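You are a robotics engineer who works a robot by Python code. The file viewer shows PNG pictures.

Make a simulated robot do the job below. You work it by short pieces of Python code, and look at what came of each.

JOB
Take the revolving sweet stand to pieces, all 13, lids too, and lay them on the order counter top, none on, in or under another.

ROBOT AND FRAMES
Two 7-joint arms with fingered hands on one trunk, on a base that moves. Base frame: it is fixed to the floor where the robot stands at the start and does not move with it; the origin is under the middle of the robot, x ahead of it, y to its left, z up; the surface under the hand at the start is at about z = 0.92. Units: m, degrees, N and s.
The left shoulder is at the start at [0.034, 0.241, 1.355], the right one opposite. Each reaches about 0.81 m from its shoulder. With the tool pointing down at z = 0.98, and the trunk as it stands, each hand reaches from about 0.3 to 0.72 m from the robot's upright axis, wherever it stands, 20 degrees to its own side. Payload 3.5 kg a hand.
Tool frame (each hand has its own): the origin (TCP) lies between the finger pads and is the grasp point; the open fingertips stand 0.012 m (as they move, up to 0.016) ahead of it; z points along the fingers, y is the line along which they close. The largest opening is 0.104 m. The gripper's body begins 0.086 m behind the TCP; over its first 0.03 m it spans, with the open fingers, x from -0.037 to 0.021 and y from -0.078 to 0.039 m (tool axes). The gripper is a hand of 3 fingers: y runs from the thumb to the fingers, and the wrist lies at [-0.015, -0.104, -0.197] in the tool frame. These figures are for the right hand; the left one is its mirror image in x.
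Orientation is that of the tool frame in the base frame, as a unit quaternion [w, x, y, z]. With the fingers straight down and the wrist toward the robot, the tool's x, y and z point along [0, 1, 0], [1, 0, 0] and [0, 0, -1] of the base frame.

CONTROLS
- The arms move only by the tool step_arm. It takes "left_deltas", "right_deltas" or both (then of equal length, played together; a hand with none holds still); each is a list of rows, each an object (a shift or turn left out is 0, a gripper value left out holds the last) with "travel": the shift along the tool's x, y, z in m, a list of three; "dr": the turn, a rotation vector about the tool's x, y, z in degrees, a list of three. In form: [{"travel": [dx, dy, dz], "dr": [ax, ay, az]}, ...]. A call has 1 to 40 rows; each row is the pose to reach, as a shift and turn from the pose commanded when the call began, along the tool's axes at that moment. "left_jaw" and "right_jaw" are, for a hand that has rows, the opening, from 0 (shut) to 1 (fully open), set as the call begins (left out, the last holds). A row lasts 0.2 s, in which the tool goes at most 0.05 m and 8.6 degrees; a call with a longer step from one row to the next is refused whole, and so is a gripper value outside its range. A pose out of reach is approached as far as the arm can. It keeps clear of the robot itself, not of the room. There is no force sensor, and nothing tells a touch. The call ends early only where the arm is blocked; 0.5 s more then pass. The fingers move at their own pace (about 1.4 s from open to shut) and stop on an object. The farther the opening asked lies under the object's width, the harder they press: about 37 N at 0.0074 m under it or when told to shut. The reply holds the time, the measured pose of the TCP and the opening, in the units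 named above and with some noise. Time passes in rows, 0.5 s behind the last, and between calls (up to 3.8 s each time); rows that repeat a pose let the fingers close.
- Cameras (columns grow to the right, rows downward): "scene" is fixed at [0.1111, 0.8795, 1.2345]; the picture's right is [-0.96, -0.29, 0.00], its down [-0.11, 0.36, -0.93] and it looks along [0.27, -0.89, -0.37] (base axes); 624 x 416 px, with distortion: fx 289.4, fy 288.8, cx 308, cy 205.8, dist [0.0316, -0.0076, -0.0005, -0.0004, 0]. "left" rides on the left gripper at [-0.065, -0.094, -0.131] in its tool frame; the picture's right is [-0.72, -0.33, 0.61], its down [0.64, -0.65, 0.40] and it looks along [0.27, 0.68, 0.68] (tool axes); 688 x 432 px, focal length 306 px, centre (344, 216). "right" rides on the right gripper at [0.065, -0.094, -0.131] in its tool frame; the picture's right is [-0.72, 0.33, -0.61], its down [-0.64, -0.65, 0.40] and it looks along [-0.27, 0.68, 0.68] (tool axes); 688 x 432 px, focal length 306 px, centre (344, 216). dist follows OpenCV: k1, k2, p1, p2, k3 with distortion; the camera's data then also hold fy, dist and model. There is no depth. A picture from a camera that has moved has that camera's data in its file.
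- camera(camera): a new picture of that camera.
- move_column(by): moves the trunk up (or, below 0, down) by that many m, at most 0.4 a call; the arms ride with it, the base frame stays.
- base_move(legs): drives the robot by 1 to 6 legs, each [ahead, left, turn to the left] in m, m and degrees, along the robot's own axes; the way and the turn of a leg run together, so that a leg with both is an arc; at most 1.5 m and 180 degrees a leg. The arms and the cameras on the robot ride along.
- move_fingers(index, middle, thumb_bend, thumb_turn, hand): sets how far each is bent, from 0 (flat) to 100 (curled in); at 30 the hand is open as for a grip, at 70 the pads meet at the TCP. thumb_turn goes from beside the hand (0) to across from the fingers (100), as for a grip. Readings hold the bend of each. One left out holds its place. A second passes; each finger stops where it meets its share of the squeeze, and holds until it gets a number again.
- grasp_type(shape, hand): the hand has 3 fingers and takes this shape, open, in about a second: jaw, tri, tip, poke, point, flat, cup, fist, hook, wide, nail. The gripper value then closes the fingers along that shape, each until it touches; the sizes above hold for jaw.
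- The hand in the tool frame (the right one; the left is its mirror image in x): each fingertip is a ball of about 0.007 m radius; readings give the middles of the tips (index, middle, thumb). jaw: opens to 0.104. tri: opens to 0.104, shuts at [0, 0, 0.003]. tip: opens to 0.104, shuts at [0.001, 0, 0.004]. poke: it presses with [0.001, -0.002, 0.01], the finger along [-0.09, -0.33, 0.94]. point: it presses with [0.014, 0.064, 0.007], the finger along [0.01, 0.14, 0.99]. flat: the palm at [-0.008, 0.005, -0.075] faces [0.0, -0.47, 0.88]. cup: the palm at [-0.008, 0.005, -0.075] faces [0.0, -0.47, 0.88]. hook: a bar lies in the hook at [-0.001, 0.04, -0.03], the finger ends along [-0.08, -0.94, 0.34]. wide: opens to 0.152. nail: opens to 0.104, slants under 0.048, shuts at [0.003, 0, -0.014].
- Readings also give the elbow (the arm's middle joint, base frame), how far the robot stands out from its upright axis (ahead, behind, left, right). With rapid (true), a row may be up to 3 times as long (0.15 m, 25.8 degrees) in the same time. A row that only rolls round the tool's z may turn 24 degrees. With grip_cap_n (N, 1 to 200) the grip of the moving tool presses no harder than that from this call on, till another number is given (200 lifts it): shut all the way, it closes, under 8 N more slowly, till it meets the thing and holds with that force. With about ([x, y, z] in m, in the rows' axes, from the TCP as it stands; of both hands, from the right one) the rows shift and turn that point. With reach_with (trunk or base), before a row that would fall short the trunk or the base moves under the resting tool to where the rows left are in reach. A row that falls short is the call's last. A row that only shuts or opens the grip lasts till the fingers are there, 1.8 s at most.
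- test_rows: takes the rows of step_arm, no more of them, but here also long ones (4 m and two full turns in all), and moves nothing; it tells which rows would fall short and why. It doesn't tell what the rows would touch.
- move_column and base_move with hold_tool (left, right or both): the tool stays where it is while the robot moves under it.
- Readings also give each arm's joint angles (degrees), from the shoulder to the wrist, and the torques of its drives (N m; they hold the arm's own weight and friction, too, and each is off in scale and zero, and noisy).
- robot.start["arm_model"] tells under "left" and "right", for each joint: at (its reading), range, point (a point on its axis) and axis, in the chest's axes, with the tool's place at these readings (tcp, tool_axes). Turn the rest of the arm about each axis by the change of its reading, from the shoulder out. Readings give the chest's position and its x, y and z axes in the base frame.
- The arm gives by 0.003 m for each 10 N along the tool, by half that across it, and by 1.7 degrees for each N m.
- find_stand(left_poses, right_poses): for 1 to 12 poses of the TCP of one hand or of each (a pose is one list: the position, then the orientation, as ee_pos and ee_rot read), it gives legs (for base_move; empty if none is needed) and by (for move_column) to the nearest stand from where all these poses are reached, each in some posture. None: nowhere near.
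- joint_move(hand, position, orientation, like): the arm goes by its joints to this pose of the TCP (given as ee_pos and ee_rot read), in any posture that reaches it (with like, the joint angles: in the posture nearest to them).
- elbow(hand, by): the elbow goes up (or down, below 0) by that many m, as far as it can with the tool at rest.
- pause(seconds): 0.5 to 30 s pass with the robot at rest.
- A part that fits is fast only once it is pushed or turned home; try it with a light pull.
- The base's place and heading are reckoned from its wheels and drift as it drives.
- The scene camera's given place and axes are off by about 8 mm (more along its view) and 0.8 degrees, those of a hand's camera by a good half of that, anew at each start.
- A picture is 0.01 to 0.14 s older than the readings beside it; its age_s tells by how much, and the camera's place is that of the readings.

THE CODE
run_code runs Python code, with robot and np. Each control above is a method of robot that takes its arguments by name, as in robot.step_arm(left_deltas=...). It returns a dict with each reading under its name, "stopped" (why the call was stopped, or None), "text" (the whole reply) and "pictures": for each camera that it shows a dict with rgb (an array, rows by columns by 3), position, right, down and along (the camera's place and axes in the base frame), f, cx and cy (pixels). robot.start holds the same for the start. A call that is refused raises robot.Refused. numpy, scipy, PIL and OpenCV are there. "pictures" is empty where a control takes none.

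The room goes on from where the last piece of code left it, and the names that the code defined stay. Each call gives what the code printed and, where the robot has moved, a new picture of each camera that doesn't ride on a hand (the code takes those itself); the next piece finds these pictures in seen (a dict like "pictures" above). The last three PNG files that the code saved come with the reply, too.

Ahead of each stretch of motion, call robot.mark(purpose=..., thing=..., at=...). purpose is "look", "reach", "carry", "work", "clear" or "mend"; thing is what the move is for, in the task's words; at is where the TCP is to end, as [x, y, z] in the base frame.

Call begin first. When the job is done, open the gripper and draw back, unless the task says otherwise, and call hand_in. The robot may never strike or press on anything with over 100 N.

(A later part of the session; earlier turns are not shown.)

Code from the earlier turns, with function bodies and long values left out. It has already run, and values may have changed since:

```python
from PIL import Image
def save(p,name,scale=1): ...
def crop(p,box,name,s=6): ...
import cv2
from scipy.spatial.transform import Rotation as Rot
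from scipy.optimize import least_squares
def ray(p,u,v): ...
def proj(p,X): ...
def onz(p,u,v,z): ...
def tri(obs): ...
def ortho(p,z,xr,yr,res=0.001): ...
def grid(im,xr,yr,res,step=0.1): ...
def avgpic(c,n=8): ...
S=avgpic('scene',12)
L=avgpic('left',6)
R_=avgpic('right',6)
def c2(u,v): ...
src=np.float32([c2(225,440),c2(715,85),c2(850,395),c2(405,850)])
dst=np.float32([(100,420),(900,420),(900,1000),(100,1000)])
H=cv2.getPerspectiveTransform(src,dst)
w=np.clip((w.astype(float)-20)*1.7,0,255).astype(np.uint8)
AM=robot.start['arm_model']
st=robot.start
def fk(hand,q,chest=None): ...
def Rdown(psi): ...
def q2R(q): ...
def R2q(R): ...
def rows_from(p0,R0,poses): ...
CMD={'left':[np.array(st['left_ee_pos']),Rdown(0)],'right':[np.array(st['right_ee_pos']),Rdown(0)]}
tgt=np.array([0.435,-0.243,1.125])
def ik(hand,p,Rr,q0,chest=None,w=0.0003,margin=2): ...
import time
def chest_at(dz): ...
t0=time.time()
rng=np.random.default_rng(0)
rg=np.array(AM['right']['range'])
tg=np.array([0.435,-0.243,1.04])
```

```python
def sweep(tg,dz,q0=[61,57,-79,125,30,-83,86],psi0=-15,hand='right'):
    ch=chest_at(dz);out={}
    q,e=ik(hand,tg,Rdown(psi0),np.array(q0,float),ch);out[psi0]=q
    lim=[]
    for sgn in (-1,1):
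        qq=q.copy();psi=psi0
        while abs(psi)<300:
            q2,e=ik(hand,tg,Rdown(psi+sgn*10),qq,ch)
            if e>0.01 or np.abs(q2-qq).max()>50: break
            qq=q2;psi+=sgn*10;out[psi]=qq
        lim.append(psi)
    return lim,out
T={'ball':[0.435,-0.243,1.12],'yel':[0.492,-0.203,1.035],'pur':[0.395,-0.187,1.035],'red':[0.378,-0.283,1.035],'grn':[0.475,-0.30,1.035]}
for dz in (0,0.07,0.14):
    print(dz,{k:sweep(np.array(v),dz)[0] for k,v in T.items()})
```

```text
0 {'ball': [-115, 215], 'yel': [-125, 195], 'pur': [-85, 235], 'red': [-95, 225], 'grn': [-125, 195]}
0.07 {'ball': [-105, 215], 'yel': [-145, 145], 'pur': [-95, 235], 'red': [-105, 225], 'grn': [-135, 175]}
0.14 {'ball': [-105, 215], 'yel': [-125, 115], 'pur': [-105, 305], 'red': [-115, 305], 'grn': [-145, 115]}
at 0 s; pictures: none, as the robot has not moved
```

```python
from scipy.spatial.transform import Slerp
from scipy.interpolate import PchipInterpolator
LAST={'r':robot.start}
def meas(hand,r=None):
    r=r or LAST['r'];return np.array(r[hand+'_ee_pos']),q2R(r[hand+'_ee_rot'])
def yaw_of(R): return float(np.degrees(np.arctan2(R[1,1],R[0,1])))
def show(r,hands=('right',)):
    for h in hands:
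        p,Rm=meas(h,r);pc,Rc=CMD[h]
        print(h,'t',r['time'],'p',p,'err mm',np.round((p-pc)*1000,1),'rot err',np.round(np.degrees(Rot.from_matrix(Rm@Rc.T).as_rotvec()),1),'yaw %.1f'%yaw_of(Rm),'w',r[h+'_width'],'\n   q',r[h+'_joint angles'],'tq',r[h+'_joint torques'])
    if r['stopped']: print('STOPPED',r['stopped'])
def plan(wps,v=0.04,w=8.0,ease=2,corner=0.02):
    """wps: list of [x,y,z,yaw]; rounded corners, eased at both ends; returns rows as [x,y,z,yaw]"""
    W=np.array(wps,float)
    seg=np.array([max(np.linalg.norm(W[i+1,:3]-W[i,:3])/v,abs(W[i+1,3]-W[i,3])/w,1e-6) for i in range(len(W)-1)])
    s=np.r_[0,np.cumsum(seg)];ds=0.02
    k=int(corner/v/ds)
    ss=np.arange(-k*ds,s[-1]+k*ds+ds,ds)
    D=np.stack([np.interp(ss,s,W[:,j]) for j in range(4)],1)
    if k>0:
        Dp=np.vstack([np.repeat(D[:1],k,0),D,np.repeat(D[-1:],k,0)])
        D=np.stack([np.convolve(Dp[:,j],np.ones(2*k+1)/(2*k+1),'valid') for j in range(4)],1)
    dd=np.maximum(np.linalg.norm(np.diff(D[:,:3],axis=0),axis=1)/v,np.abs(np.diff(D[:,3]))/w)+1e-9
    s2=np.r_[0,np.cumsum(dd)];tot=s2[-1]
    n=1
    while True:
        sp=np.array([min(1,(i+1)/(ease+1),(n-i)/(ease+1)) for i in range(n)])
        if sp.sum()>=tot: break
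        n+=1
    u=np.cumsum(sp)/sp.sum()*tot
    out=np.stack([np.interp(u,s2,D[:,j]) for j in range(4)],1);out[-1]=W[-1]
    return out
YAW={'left':0.0,'right':0.0}
def cur(hand): return [*CMD[hand][0],YAW[hand]]
def play(tracks,test=False,quiet=False,**kw):
    n=max(len(t) for t in tracks.values());args={}
    for h,t in tracks.items():
        t=list(t)+[t[-1]]*(n-len(t))
        args[h+'_deltas']=rows_from(*CMD[h],[(x[:3],Rdown(x[3])) for x in t])
    if test:
        r=robot.test_rows(**args);print(n,'rows:',r['text']);return r
    r=robot.step_arm(**args,**kw);LAST['r']=r
    for h,t in tracks.items():
        CMD[h]=[np.array(t[-1][:3]),Rdown(t[-1][3])];YAW[h]=float(t[-1][3])
    if not quiet or r['stopped']: show(r,tuple(tracks))
    if r['stopped']: print(r['text'])
    return r
PICS=[]
def snap(c,tag='',n=1):
    r=robot.camera(camera=c);p=dict(r['pictures'][c]);p['tag']=tag;p['cam']=c
    if c!='scene':
        # mean of several pose readings (the robot stands)
        ps=[p]+[robot.camera(camera=c)['pictures'][c] for i in range(n-1)]
        for k in ('position','right','down','along'): p[k]=np.mean([x[k] for x in ps],0)
    PICS.append(p);return p
# are still pictures shifted against each other?
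a=[robot.camera(camera='right') for i in range(4)]
g=[cv2.cvtColor(x['pictures']['right']['rgb'],cv2.COLOR_RGB2GRAY).astype(np.float32) for x in a]
print([np.round(cv2.phaseCorrelate(g[0],x)[0],2) for x in g[1:]],[x.mean() for x in g]);print([x['pictures']['right']['position'] for x in a],a[0].keys())
L0=snap('left','start',3);R0=snap('right','start',3)
tr=plan([cur('left'),[0.40,0.10,1.16,-60]])
play({'left':tr},test=True)
```

```text
[array([-0.  , -0.01]), array([-0.  ,  0.01]), array([0.  , 0.01])] [np.float32(125.57217), np.float32(120.43408), np.float32(133.91872), np.float32(143.91643)]
[array([ 0.3005, -0.3426,  1.5185]), array([ 0.3005, -0.3426,  1.5185]), array([ 0.3005, -0.3426,  1.5185]), array([ 0.3005, -0.3426,  1.5185])] dict_keys(['stopped', 'text', 'taken', 'pictures'])
10 rows: every row is in reach
left fingertips at the last pose, as now bent (base frame): [[0.424, 0.046, 1.158], [0.439, 0.054, 1.157], [0.37, 0.15, 1.159]]
at 0 s; pictures: scene
```

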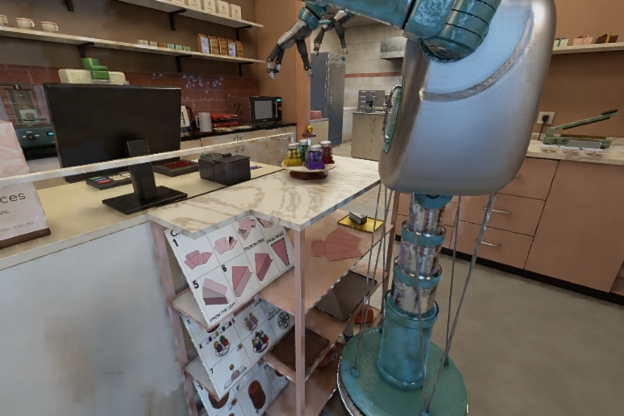

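```python
robot.mark(purpose='clear',thing='revolving sweet stand',at=[0.40,0.10,1.16])
r=play({'left':tr})
L1=snap('left','obs')
save(L1,'a.png',2)
uv=proj(L1,[0.435,-0.243,1.02])[0];print(uv)
u,v=uv.astype(int)
crop(L1,(u-100,max(v-90,0),u+100,v+90),'b.png',6)
```

```text
left t 2.5 p [0.3994 0.0975 1.1611] err mm [-0.6 -2.5  1.1] rot err [-0.4  0.  -0.2] yaw -60.2 w 0.1038 
   q [90.0, 50.2, -86.8, 122.5, -99.1, 55.6, -165.3] tq [10.48, -0.56, 5.46, -0.25, -0.15, -0.89, 0.22]
[404.9298  77.9894]
at 2 s; pictures: scene, a.png, b.png
```

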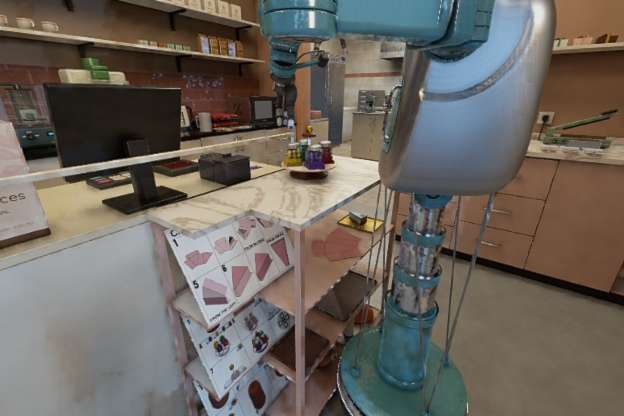

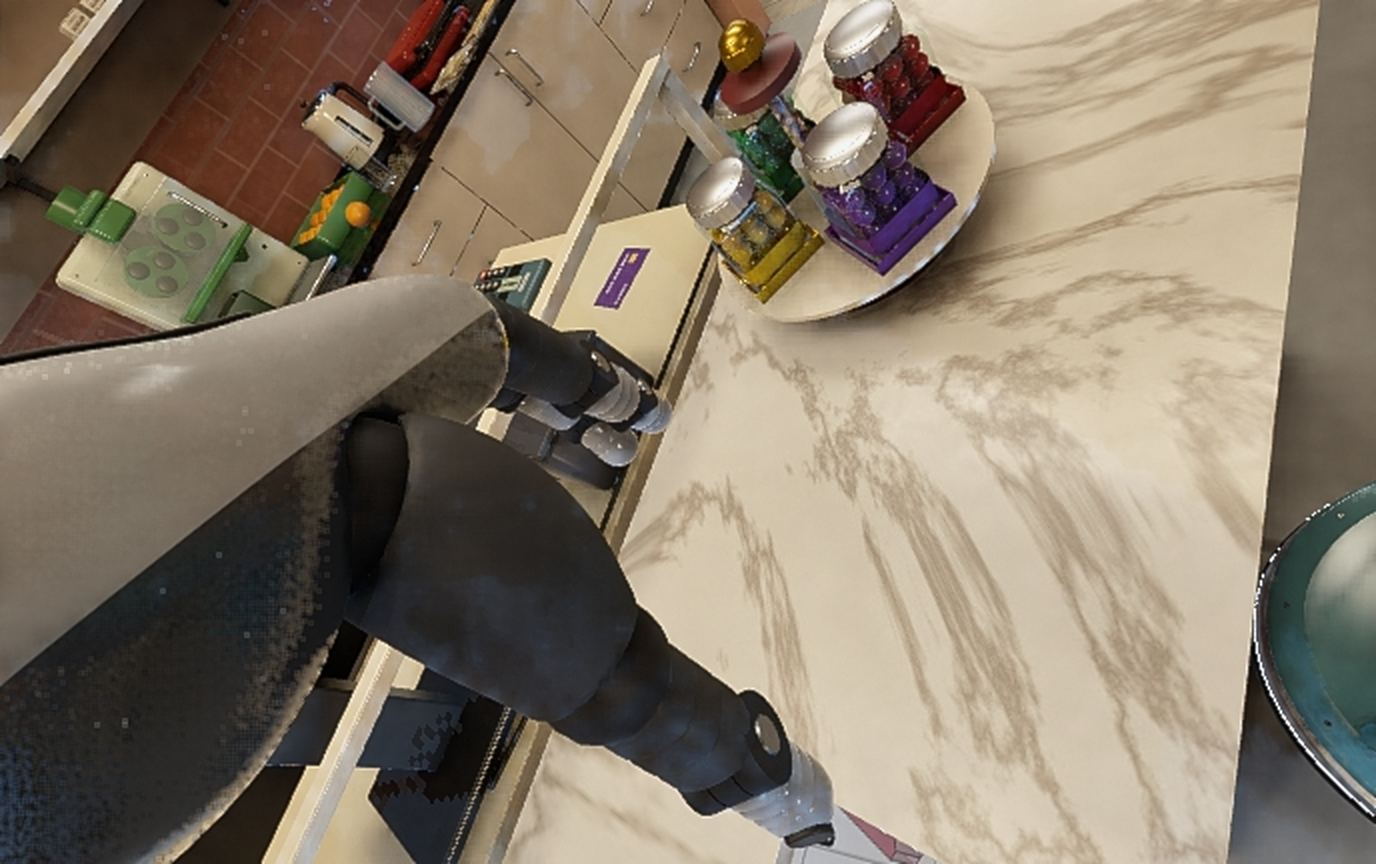

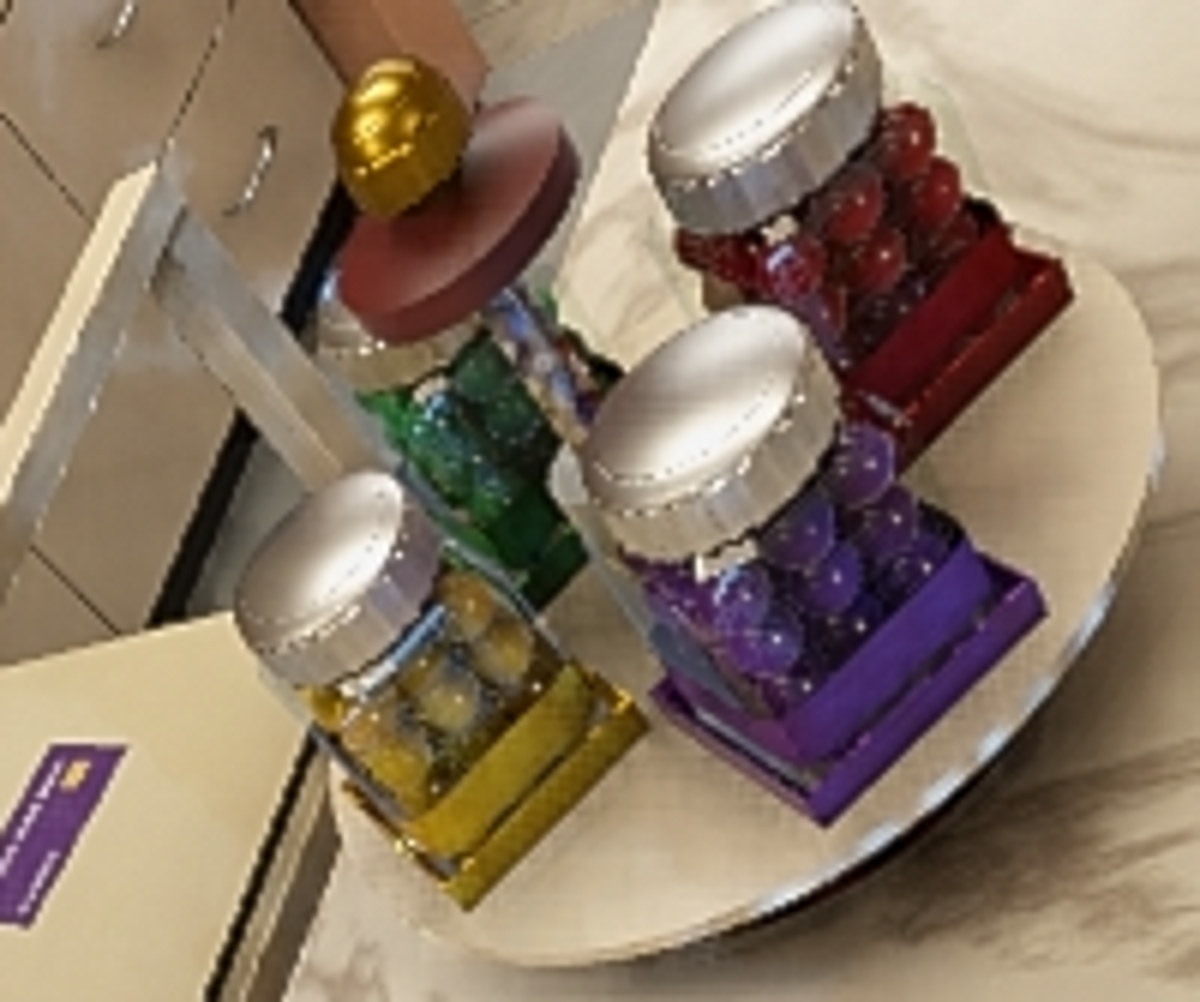

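```python
for z in (1.26,1.22,1.18,1.13):
  for psi in (0,-30,-60,-95):
    q,e=ik('right',np.array([0.435,-0.243,z]),Rdown(psi),np.array([70,50,-85,120,35,-90,90-psi*0.7]))
    print(z,psi,np.round(q),round(e,4),np.round(fk('right',q)[2][3],2))
print(tri([(L0,1330/2,415/2),(R0,192/2,444/2),(L1,742/2,44/2)]))
print('yel',tri([(L0,1137/2,437/2),(R0,208/2,384/2),(L1,716/2,187/2)]))
print('pur',tri([(L0,1283/2,610/2),(R0,40/2,463/2),(L1,840/2,135/2)]))
print('red',tri([(R0,163/2,588/2),(L1,858/2,30/2)]))
print('screen top corner',tri([(L0,1370/2,78/2),(R0,512/2,485/2),(L1,658/2,55/2)]))
```

```text
1.26 0 [ 90.  60. -65. 126.  69. -93.  61.] 0.0 [ 0.21 -0.49  1.36]
1.26 -30 [  94.   50.  -71.  125.   65. -113.   93.] 0.0 [ 0.25 -0.46  1.37]
1.26 -60 [ 117.   41.  -99.  115.   81. -113.  127.] 0.0 [ 0.26 -0.42  1.45]
1.26 -95 [ 125.   30. -115.   99.  102. -113.  154.] 0.0 [ 0.27 -0.37  1.5 ]
1.22 0 [ 86.  62. -69. 129.  64. -88.  63.] 0.0 [ 0.2  -0.49  1.35]
1.22 -30 [  90.   52.  -74.  127.   60. -109.   95.] 0.0 [ 0.24 -0.46  1.35]
1.22 -60 [ 109.   42.  -97.  118.   75. -113.  129.] 0.0 [ 0.27 -0.42  1.42]
1.22 -95 [ 118.   31. -112.  102.   97. -113.  158.] 0.0 [ 0.28 -0.37  1.46]
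1.18 0 [ 82.  64. -73. 130.  58. -83.  66.] 0.0 [ 0.19 -0.5   1.33]
1.18 -30 [  85.   53.  -77.  128.   54. -106.   97.] 0.0 [ 0.24 -0.46  1.34]
1.18 -60 [ 101.   43.  -96.  119.   69. -113.  131.] 0.0 [ 0.27 -0.42  1.39]
1.18 -95 [ 110.   32. -109.  103.   91. -113.  160.] 0.0 [ 0.29 -0.38  1.43]
1.13 0 [ 77.  64. -79. 130.  49. -77.  68.] 0.0 [ 0.19 -0.5   1.32]
1.13 -30 [  80.   53.  -82.  128.   47. -101.  100.] 0.0 [ 0.23 -0.46  1.32]
1.13 -60 [  90.   43.  -93.  119.   59. -113.  131.] 0.0 [ 0.28 -0.42  1.34]
1.13 -95 [ 100.   33. -106.  103.   83. -113.  162.] 0.0 [ 0.3  -0.38  1.39]
(array([ 0.4332, -0.2423,  1.1173]), [0.0035, 0.0053, 0.0032])
yel (array([ 0.4888, -0.2055,  1.0632]), [0.0038, 0.0054, 0.0031])
pur (array([ 0.3968, -0.1887,  1.0631]), [0.0043, 0.007, 0.0035])
red (array([ 0.3802, -0.2776,  1.0629]), [0.0031, 0.0031])
screen top corner (array([ 0.5574, -0.4005,  1.0804]), [0.0009, 0.005, 0.0057])
at 2 s; pictures: none, as the robot has not moved
```

```python
tgt=[0.433,-0.243,1.24]
robot.mark(purpose='reach',thing='knob of the sweet stand',at=tgt)
q,e=ik('right',np.array(tgt),Rdown(-15),np.array([88,56,-70,127,64,-100,78.]))
print(q,e)
try:
    r=robot.joint_move(hand='right',position=tgt,orientation=R2q(Rdown(-15)),like=[float(x) for x in q])
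    LAST['r']=r;CMD['right']=[np.array(tgt),Rdown(-15)];YAW['right']=-15.
    print(r['text']);show(r,('left','right'))
    R1=snap('right','above');save(R1,'a.png',2)
except robot.Refused as ex: print('refused',ex)
```

```text
[  89.6842   56.7162  -69.0157  128.4366   63.0582 -101.1604   78.8873] 4.773826493147688e-07
time: 7.3
left_ee_pos: [0.3993, 0.0974, 1.1611]
left_ee_rot: [0.002, 0.966, 0.258, -0.002]
left_width: 0.1038
left_shape: jaw
left_bend: [30.0, 30.0, 30.0, 97.0]
left_fingertips: [[-0.006, 0.0582, 0.0031], [0.0105, 0.0588, 0.0041], [-0.0001, -0.0588, 0.0019]]
left_joint angles: [91.0, 50.2, -88.0, 122.5, -98.9, 55.0, -165.0]
left_joint torques: [10.81, 0.17, 5.58, 0.23, -0.01, -0.96, 0.15]
left_elbow: [0.2499, 0.4546, 1.3519]
right_ee_pos: [0.432, -0.2439, 1.2399]
right_ee_rot: [-0.002, 0.794, 0.608, -0.002]
right_width: 0.1039
right_shape: jaw
right_bend: [30.0, 30.0, 30.0, 97.0]
right_fingertips: [[0.0057, 0.0579, 0.0024], [-0.0109, 0.0593, 0.0037], [-0.0005, -0.0589, 0.002]]
right_joint angles: [87.1, 56.0, -65.9, 128.2, 62.4, -102.7, 78.0]
right_joint torques: [8.86, -0.17, 5.6, 0.1, -0.7, 0.22, 0.17]
right_elbow: [0.2265, -0.4758, 1.3515]
trunk travel left (down, up): [-0.45, 0.304]
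robot x, y, heading: [-0.0024, -0.0016, 0.2]
stands out: [0.506, 0.24, 0.515, 0.545]
chest position: [0.0148, 0.0005, 1.3562]
chest axes: [[0.9992, 0.0, -0.039], [0.0, 1.0, 0.0001], [0.039, -0.0001, 0.9992]]
left t 7.3 p [0.3993 0.0974 1.1611] err mm [-0.7 -2.6  1.1] rot err [-0.3  0.2 -0.1] yaw -60.1 w 0.1038 
   q [91.0, 50.2, -88.0, 122.5, -98.9, 55.0, -165.0] tq [10.81, 0.17, 5.58, 0.23, -0.01, -0.96, 0.15]
right t 7.3 p [ 0.432  -0.2439  1.2399] err mm [-1.  -0.9 -0.1] rot err [ 0.   0.3 -0.1] yaw -15.1 w 0.1039 
   q [87.1, 56.0, -65.9, 128.2, 62.4, -102.7, 78.0] tq [8.86, -0.17, 5.6, 0.1, -0.7, 0.22, 0.17]
at 7 s; pictures: scene, a.png
```

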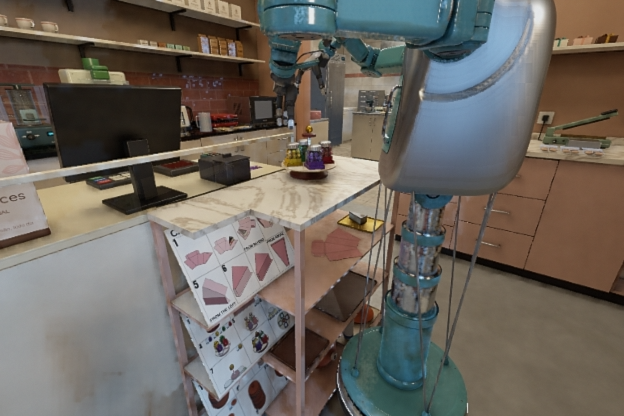

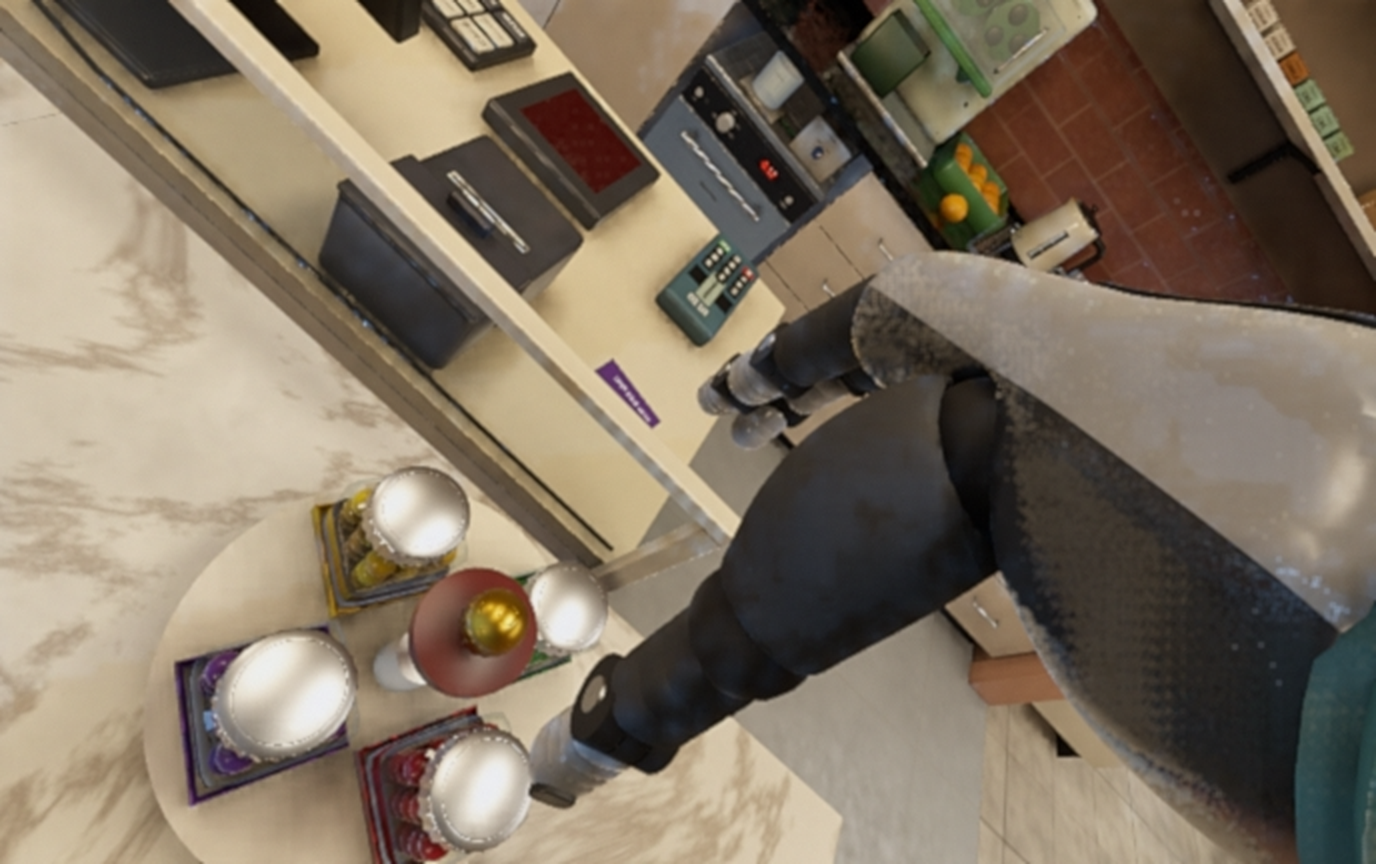

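```python
tr=plan([cur('right'),[0.433,-0.243,1.18,-90]])
play({'right':tr},test=True)
t2=np.vstack([tr,plan([tr[-1],[0.433,-0.243,1.117,-90]],v=0.03),plan([[0.433,-0.243,1.117,-90],[0.433,-0.243,1.117,215]],w=22,ease=1)])
print(np.round(t2[:,3]))
play({'right':t2},test=True)
```

```text
12 rows: every row is in reach
right fingertips at the last pose, as now bent (base frame): [[0.439, -0.301, 1.177], [0.422, -0.302, 1.176], [0.433, -0.184, 1.178]]
[-17. -22. -30. -37. -45. -53. -60. -68. -75. -83. -88. -90. -90. -90.
 -90. -90. -90. -79. -57. -36. -14.   8.  30.  52.  73.  95. 117. 139.
 161. 182. 204. 215.]
32 rows: right hand would fall short: row 30, 31, 32 (row 30: joint 3, 7 at its end (1 is at the shoulder); short by 0.002 m and 50.0 degrees; another posture of the arm reaches the last pose; with reach_with the robot looks for a place from which the rows are in reach)
right fingertips at the last pose, as now bent (base frame): [[0.389, -0.281, 1.114], [0.378, -0.268, 1.113], [0.481, -0.209, 1.115]]
at 7 s; pictures: scene
```

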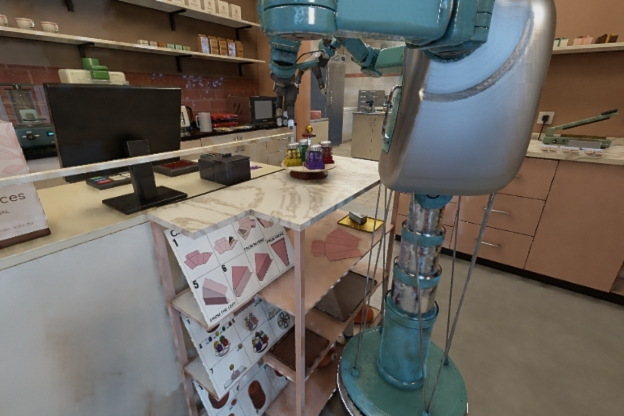

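```python
robot.mark(purpose='reach',thing='knob of the sweet stand',at=[0.433,-0.243,1.117])
r=play({'right':tr},right_jaw=0.55)
print(r['right_fingertips'])
R2=snap('right','near');save(R2,'a.png',2)
L2=snap('left','obs2');save(L2,'b.png',2)
```

```text
right t 9.9 p [ 0.4311 -0.243   1.1791] err mm [-1.9  0.  -0.9] rot err [-0.2 -0.1 -0. ] yaw -90.0 w 0.0551 
   q [109.2, 33.3, -107.6, 105.5, 88.0, -113.4, 157.3] tq [10.6, -1.5, 5.52, -0.78, -0.29, -0.71, 0.18]
[[0.0064, 0.0357, 0.0034], [-0.0119, 0.036, 0.0038], [0.0001, -0.0357, 0.0019]]
at 10 s; pictures: scene, a.png, b.png
```

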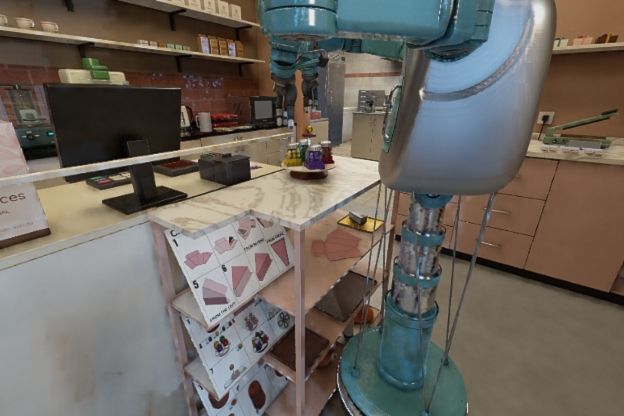

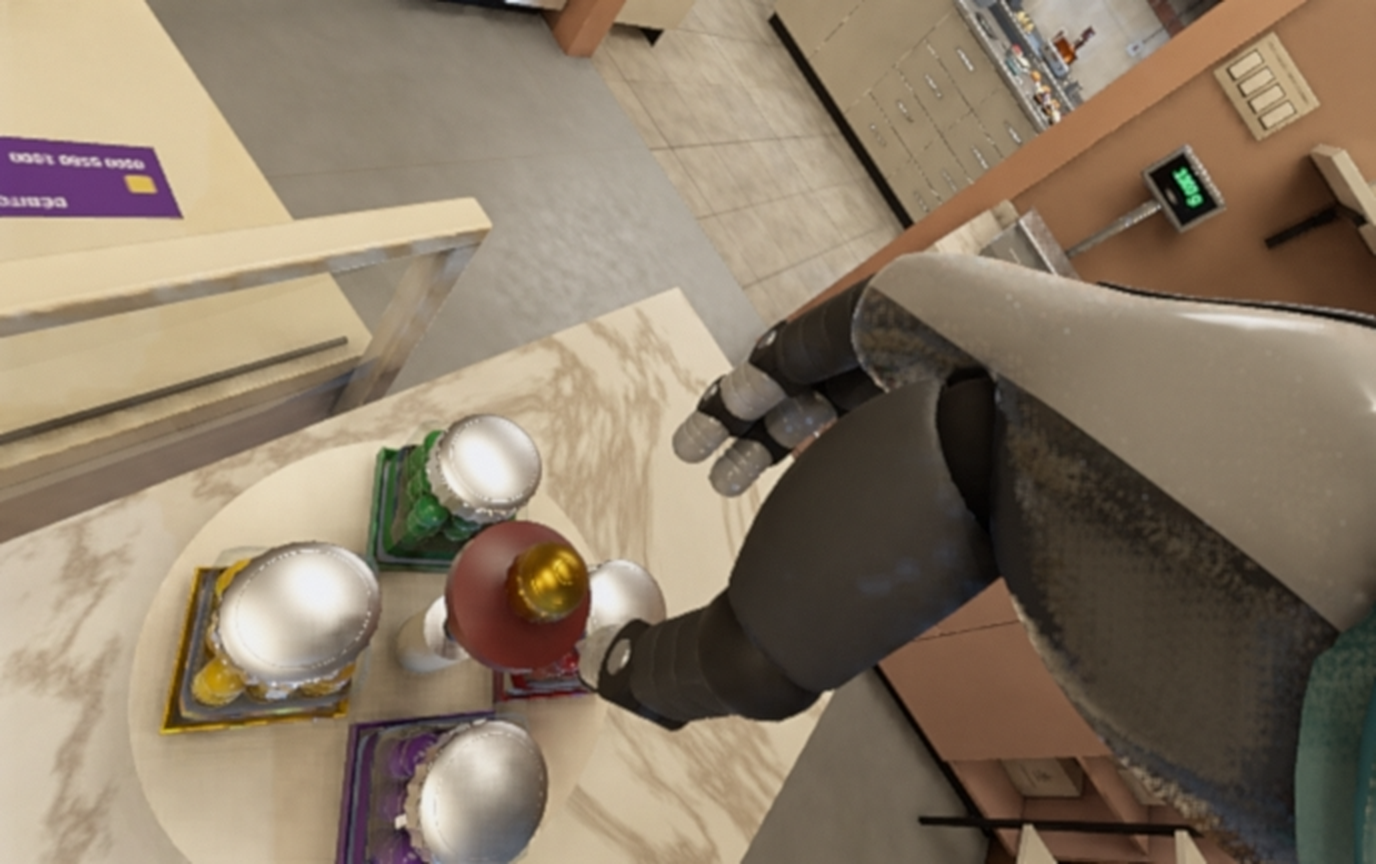

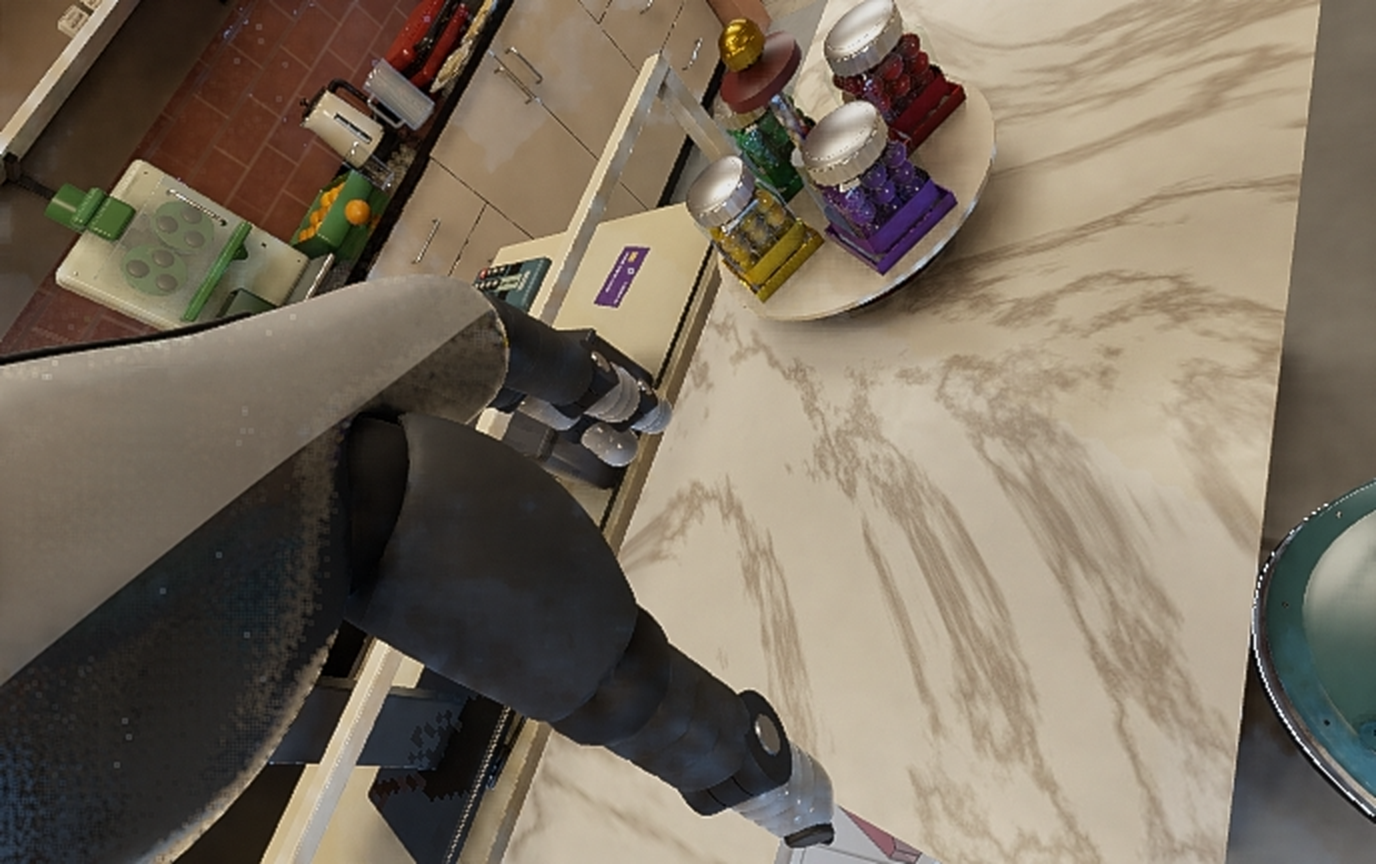

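```python
def handmask(p):
    m=np.ones((432,688),np.uint8)
    poly=np.array([(688,150),(540,135),(455,120),(420,135),(330,200),(330,255),(355,270),(350,295),(285,310),(255,375),(265,410),(330,395),(410,360),(500,300),(530,370),(600,432),(688,432)])
    if p['cam']=='left': poly=np.array([(0,170),(120,155),(225,130),(265,145),(350,195),(360,255),(325,270),(345,320),(395,345),(425,400),(420,430),(345,415),(170,320),(100,432),(0,432)])
    cv2.fillPoly(m,[poly],0);return m
def gray(im): return cv2.cvtColor(im,cv2.COLOR_RGB2GRAY)
U=np.array([-np.sin(np.radians(20)),-np.cos(np.radians(20))]);V=np.array([np.cos(np.radians(20)),-np.sin(np.radians(20))])
def table_matches(pa,pb,z=0.92,excl=[((0.435,-0.243),0.125,0.92,1.14)],thr=0.75):
    xr=(0.0,0.85);yr=(-0.85,0.45);res=0.0015
    xs=np.arange(xr[1],xr[0],-res);ys=np.arange(yr[1],yr[0],-res);Y,X=np.meshgrid(ys,xs)
    uu=X*U[0]+Y*U[1];vv=X*V[0]+Y*V[1]
    on=((uu>-0.33)&(uu<0.48)&(vv>0.225)&(vv<0.635))
    ims=[];ms=[]
    for p in (pa,pb):
        m=handmask(p)
        for (c,rad,z0,z1) in excl:
            for zz,rr in ((z0,rad*0.7),(z0+0.04,rad),(z0+0.14,rad*0.85),(z1,0.02)):
                a=np.linspace(0,6.283,30);uv=proj(p,np.stack([c[0]+rr*np.cos(a),c[1]+rr*np.sin(a),0*a+zz],1))
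                if np.abs(uv).max()<5000: cv2.fillPoly(m,[uv.astype(np.int32)],0)
        q=dict(p);q['rgb']=m*255
        ms.append((ortho(q,z,xr,yr,res)>250)&on)
        g=gray(ortho(p,z,xr,yr,res)).astype(np.float32)
        ims.append(cv2.GaussianBlur(g,(0,0),1.0)-cv2.GaussianBlur(g,(0,0),6))
    out=[];h=16;s=12
    for r in range(h+s,len(xs)-h-s,16):
        for c in range(h+s,len(ys)-h-s,16):
            if not(ms[0][r-h-3:r+h+3,c-h-3:c+h+3].all() and ms[1][r-h-5:r+h+5,c-h-5:c+h+5].all()): continue
            t=ims[0][r-h:r+h+1,c-h:c+h+1]
            gy,gx=np.gradient(t);ev=np.linalg.eigvalsh(np.array([[np.mean(gx*gx),np.mean(gx*gy)],[np.mean(gx*gy),np.mean(gy*gy)]]))
            if t.std()<1.5 or ev[0]/ev[1]<0.2: continue
            M=cv2.matchTemplate(ims[1][r-h-s:r+h+s+1,c-h-s:c+h+s+1],t,cv2.TM_CCOEFF_NORMED)
            i,j=np.unravel_index(M.argmax(),M.shape)
            if M[i,j]<thr or min(i,j)==0 or max(i,j)==2*s: continue
            di=0.5*(M[i-1,j]-M[i+1,j])/(M[i-1,j]-2*M[i,j]+M[i+1,j]);dj=0.5*(M[i,j-1]-M[i,j+1])/(M[i,j-1]-2*M[i,j]+M[i,j+1])
            A=[xs[r],ys[c],z];B=[xs[r]-(i-s+di)*res,ys[c]-(j-s+dj)*res,z]
            out.append((proj(pa,A)[0],proj(pb,B)[0]))
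    return out
sift=cv2.SIFT_create(contrastThreshold=0.02)
def sift_matches(pa,pb):
    ks=[]
    for p in (pa,pb):
        g=cv2.resize(gray(p['rgb']),None,fx=2,fy=2,interpolation=cv2.INTER_CUBIC);m=cv2.resize(handmask(p),None,fx=2,fy=2)
        ks.append(sift.detectAndCompute(g,m))
    out=[]
    for m,n in cv2.BFMatcher().knnMatch(ks[0][1],ks[1][1],k=2):
        if m.distance<0.7*n.distance:
            a=(np.array(ks[0][0][m.queryIdx].pt)+0.5)/2-0.5-0.125;b=(np.array(ks[1][0][m.trainIdx].pt)+0.5)/2-0.5-0.125
            X,e=tri([(pa,*a),(pb,*b)]);d=(X-pa['position'])@pa['along']
            if d>0.3 and e[0]/d<0.02 and np.hypot(X[0]-0.435,X[1]+0.243)>0.13: out.append((a,b))
    return out
VW=[L0,L1,R0,R1,R2];TM={};SM={}
for i in range(5):
    for j in range(i+1,5):
        TM[i,j]=table_matches(VW[i],VW[j]);SM[i,j]=sift_matches(VW[i],VW[j]);print(i,j,len(TM[i,j]),len(SM[i,j]))
```

```text
0 1 17 132
0 2 5 33
0 3 12 74
0 4 0 21
1 2 0 11
1 3 1 11
1 4 0 19
2 3 5 93
2 4 0 10
3 4 0 20
at 10 s; pictures: none, as the robot has not moved
```

```python
def adj(p,e):
    """apply mount correction e (3 shift mm, 3 rot deg; camera axes)"""
    Rc=np.stack([p['right'],p['down'],p['along']],1);u_,_,vt=np.linalg.svd(Rc);Rc=u_@vt
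    q=dict(p);q['position']=np.array(p['position'])+Rc@(np.array(e[:3])*1e-3)
    Rn=Rc@Rot.from_rotvec(np.radians(e[3:6])).as_matrix()
    q['right'],q['down'],q['along']=Rn.T;return q
def rays(p,uv):
    uv=np.atleast_2d(uv)
    d=np.array(p['along'])+((uv[:,0]-p['cx'])/p['f'])[:,None]*p['right']+((uv[:,1]-p['cy'])/p['f'])[:,None]*p['down']
    return d/np.linalg.norm(d,axis=1)[:,None]
def epi(pa,pb,A,B):
    da,db=rays(pa,A),rays(pb,B);t=pb['position']-pa['position'];t=t/np.linalg.norm(t)
    na=np.cross(t,da);nb=np.cross(t,db)
    return 306*np.sum(na*db,1)/np.sqrt((na**2).sum(1)+(nb**2).sum(1))
def planar(pa,pb,A,B,z):
    da=rays(pa,A);X=pa['position']+da*((z-pa['position'][2])/da[:,2])[:,None]
    return (proj(pb,X)-B).ravel()
# hand-picked points (2x picture coordinates), index: L0 0, L1 1, R0 2, R1 3, R2 4
HP={'yel_a':{0:(1074,519),1:(722,259),3:(313,506),4:(162,733)},
    'yel_b':{0:(1204,553),1:(822,240),3:(332,615),4:(347,715)},
    'pur_a':{0:(1177,671),1:(884,267),3:(176,663)},
    'pur_b':{0:(1348,730),1:(958,198),3:(192,803)},
    'tblcorner':{2:(605,824),3:(841,820),4:(680,288)},
    'card1':{0:(1126,164),1:(650,248),2:(543,428),3:(660,421),4:(152,147)}}
HP.pop('yel_a');HP.pop('yel_b');HP.pop('pur_a');HP.pop('pur_b')
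def views(x,VW):
    return [adj(adj(p,x[0:6] if p['cam']=='left' else x[6:12]),x[13+6*i:19+6*i]) for i,p in enumerate(VW)]
def res(x):
    W=views(x,VW);o=[]
    for (i,j),m in TM.items():
        if m: m=np.array(m);o.append(planar(W[i],W[j],m[:,0],m[:,1],0.92+x[12]*1e-3)/0.5)
    for (i,j),m in SM.items():
        if m: m=np.array(m);o.append(epi(W[i],W[j],m[:,0],m[:,1])/0.5)
    for k,ob in HP.items():
        X,_=tri([(W[i],u/2-0.25,v/2-0.25) for i,(u,v) in ob.items()])
        if k=='tblcorner': o.append([(X[2]-0.92-x[12]*1e-3)/0.001])
        for i,(u,v) in ob.items(): o.append((proj(W[i],X)[0]-[u/2-0.25,v/2-0.25])/0.7)
    o=np.concatenate(o);o=np.sign(o)*np.sqrt(np.log1p(o**2))*1.2
    pr=np.r_[x[:12]/np.tile([3,3,3,.35,.35,.35],2),x[12]/10,x[13:]/np.tile([.4,.4,.4,.08,.08,.08],len(VW))]
    return np.r_[o,pr]
s=least_squares(res,np.zeros(13+6*len(VW)));xb=s.x
print(np.round(xb[:13],2),np.round(xb[13:].reshape(-1,6),2),s.cost,len(s.fun))
print(np.round(np.sqrt(np.diag(np.linalg.inv(s.jac.T@s.jac)))[:13],2))
W=views(xb,VW)
print('ball',tri([(W[0],1330/2,415/2),(W[2],192/2,444/2),(W[1],742/2,44/2),(W[3],494/2,622/2),(W[4],549/2,581/2)]))
print('yel',tri([(W[0],1137/2,437/2),(W[2],208/2,384/2),(W[1],716/2,187/2),(W[3],420/2,513/2),(W[4],300/2,608/2)]))
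print('pur',tri([(W[0],1283/2,610/2),(W[2],40/2,463/2),(W[1],840/2,135/2),(W[3],288/2,693/2),(W[4],482/2,790/2)]))
```

```text
[-2.3  -1.43  3.84 -0.13  0.36 -0.    2.41  4.15 -0.36  0.03 -0.17 -0.76
  6.52] [[ 0.15 -0.01  0.36  0.01  0.05 -0.01]
 [-0.19 -0.02 -0.29 -0.02 -0.03  0.01]
 [-0.01  0.1  -0.07 -0.03  0.08  0.01]
 [-0.   -0.01 -0.04 -0.02 -0.05  0.01]
 [ 0.05 -0.01  0.1   0.06 -0.04 -0.06]] 223.7147750768073 564
[1.52 1.33 1.61 0.13 0.12 0.14 1.44 1.07 1.6  0.13 0.1  0.11 2.34]
ball (array([ 0.4346, -0.2452,  1.1117]), [0.0011, 0.0005, 0.0007, 0.0002, 0.0013])
yel (array([ 0.4904, -0.208 ,  1.0572]), [0.0015, 0.001, 0.0008, 0.0011, 0.0022])
pur (array([ 0.3976, -0.1911,  1.0565]), [0.0016, 0.0013, 0.0018, 0.0015, 0.0027])
at 10 s; pictures: none, as the robot has not moved
```

```python
def cal(p): return adj(p,xb[0:6] if p['cam']=='left' else xb[6:12])
def circ(c,z,r,n=60):
    a=np.linspace(0,2*np.pi,n);return np.stack([c[0]+r*np.cos(a),c[1]+r*np.sin(a),0*a+z],1)
def sq(c,z,h,ang):
    a=np.radians(ang+45+90*np.arange(5));return np.stack([c[0]+h*2**.5*np.cos(a),c[1]+h*2**.5*np.sin(a),0*a+z],1)
def virt(p,X,half=0.13,size=700):
    """upright virtual camera at p looking at X"""
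    o=np.array(p['position']);al=np.array(X)-o;d=np.linalg.norm(al);al/=d
    rt=np.cross(al,[0,0,1.]);rt/=np.linalg.norm(rt);dn=np.cross(al,rt);f=size/2/half*d
    g=np.arange(size)-size/2;uu,vv=np.meshgrid(g,g)
    pts=o+al+(uu.ravel()/f)[:,None]*rt+(vv.ravel()/f)[:,None]*dn
    uv=proj(p,pts).astype(np.float32)
    im=cv2.remap(p['rgb'],uv[:,0].reshape(size,size),uv[:,1].reshape(size,size),cv2.INTER_CUBIC)
    return dict(rgb=im,position=o,right=rt,down=dn,along=al,f=f,cx=size/2,cy=size/2)
def draw(q,curves,col=(0,255,255)):
    im=q['rgb'].copy()
    for c in curves:
        uv=proj(q,c)
        if len(uv)==1: cv2.drawMarker(im,tuple(int(round(x)) for x in uv[0]),col,cv2.MARKER_CROSS,12)
        else: cv2.polylines(im,[np.round(uv*16).astype(np.int32)],False,col,1,cv2.LINE_AA,4)
    return im
def sheet(ims,name,cols=2):
    while len(ims)%cols: ims=ims+[np.zeros_like(ims[0])]
    Image.fromarray(np.vstack([np.hstack(ims[i:i+cols]) for i in range(0,len(ims),cols)])).save(name)
C0=np.array([0.4346,-0.2452])
ANG=np.degrees(np.arctan2(-0.208+0.2452,0.4904-0.4346));RJ=0.0665
def jars(C,ang,RJ): return {n:C+RJ*np.array([np.cos(np.radians(ang+90*i)),np.sin(np.radians(ang+90*i))]) for i,n in enumerate(['yel','pur','red','grn'])}
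J=jars(C0,ANG,RJ);print(ANG,J)
cv=[circ(C0,1.092,0.026),circ(C0,1.084,0.026),circ(C0,1.108,0.0125),circ(C0,0.975,0.11)]
for n,c in J.items(): cv+=[circ(c,1.053,0.0245),circ(c,1.040,0.0245),sq(c,0.985,0.032,ANG)]
sheet([draw(virt(W[i],[*C0,1.04],0.125,750),cv) for i in (1,2,3,4)],'a.png')
```

```text
33.690067525979785 {'yel': array([ 0.4899, -0.2083]), 'pur': array([ 0.3977, -0.1899]), 'red': array([ 0.3793, -0.2821]), 'grn': array([ 0.4715, -0.3005])}
at 10 s; pictures: a.png
```

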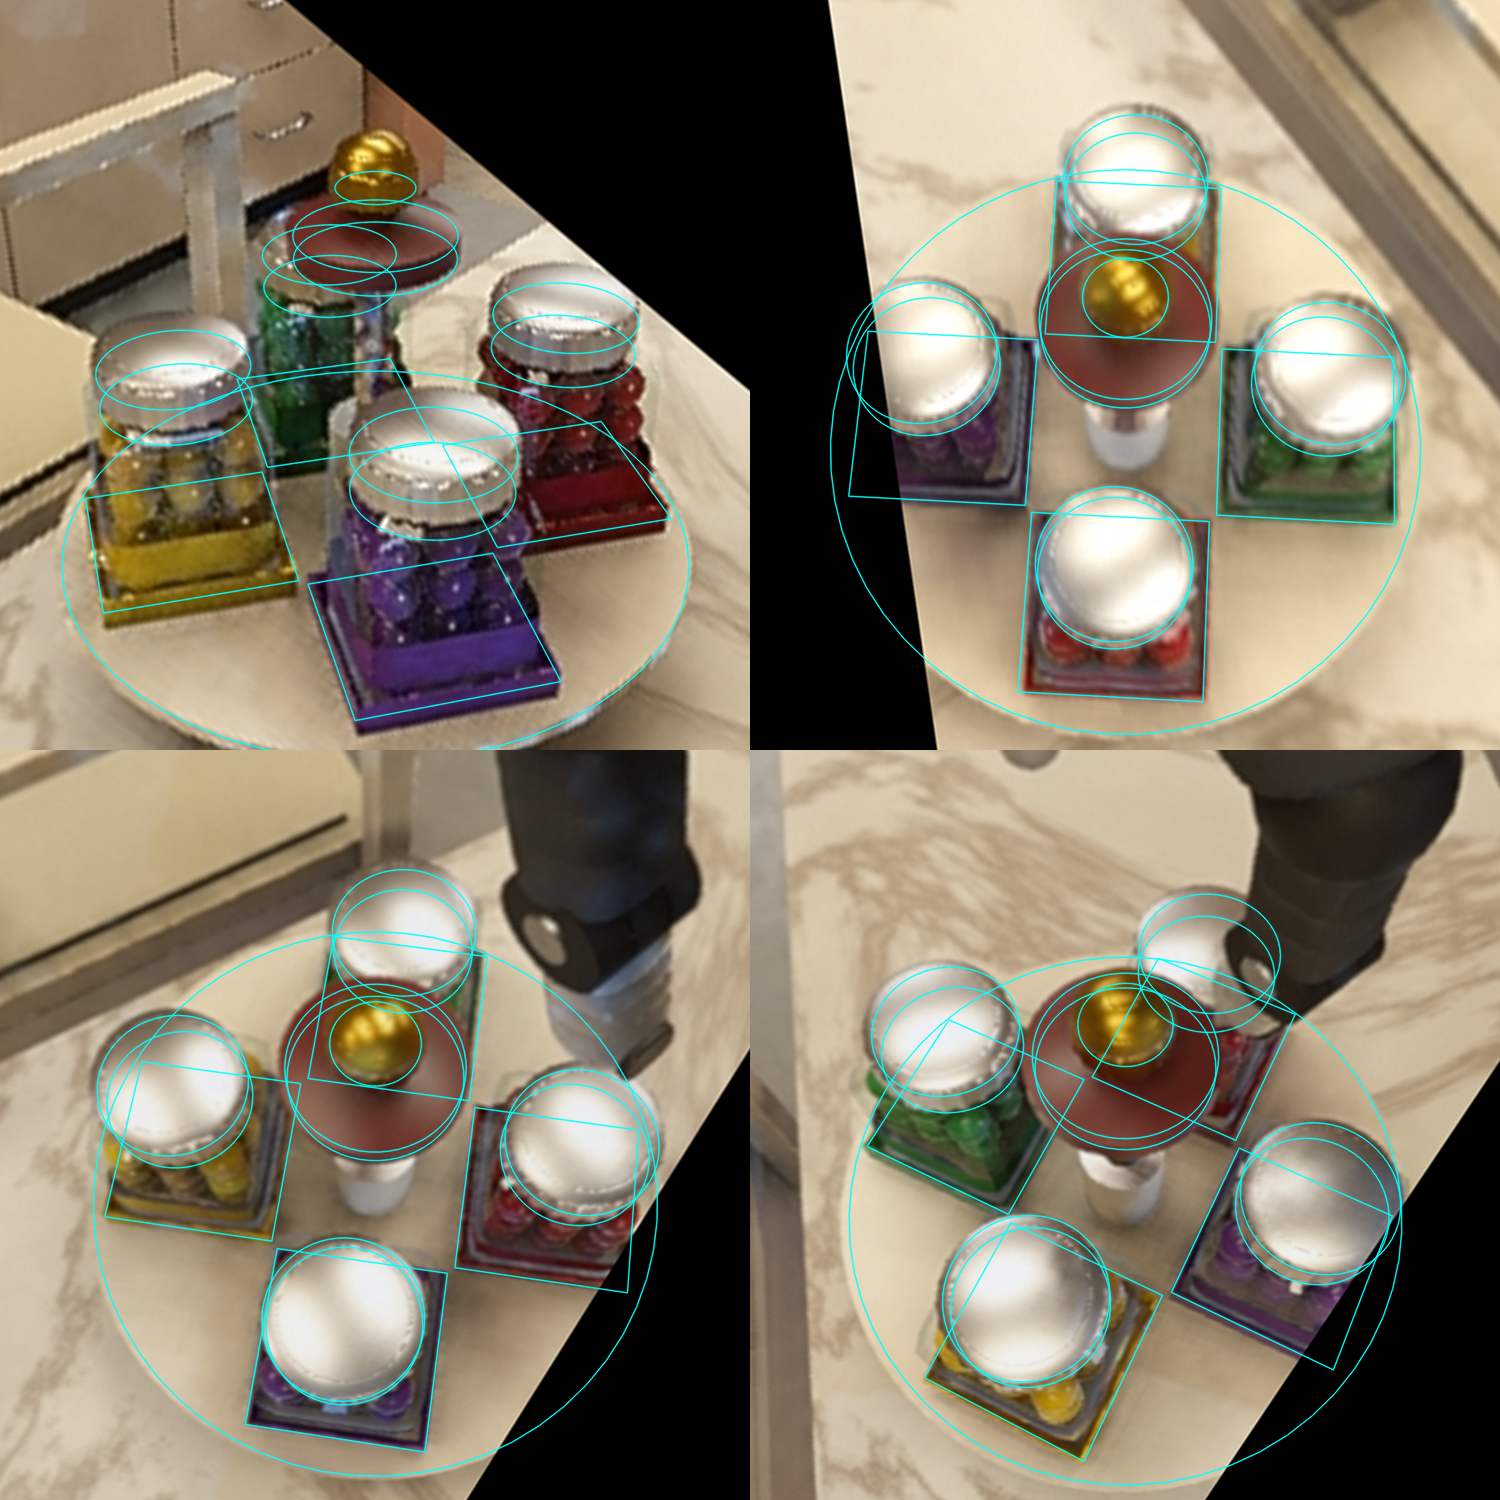

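```python
cv=[circ(C0,1.092,0.0275),circ(C0,1.084,0.0275),circ(C0,1.111,0.013),circ(C0,1.101,0.013),np.array([[*C0,1.123]])]
ims=[]
for i in (1,0,4):
    q=virt(W[i],[*C0,1.098],0.04,500);ims+=[q['rgb'],draw(q,cv)]
sheet([ims[0],ims[2],ims[4],ims[1],ims[3],ims[5]],'a.png',3)
q=virt(W[1],[*C0,1.02],0.125,1300);Image.fromarray(q['rgb']).save('b.png')
```

```text
at 10 s; pictures: a.png, b.png
```

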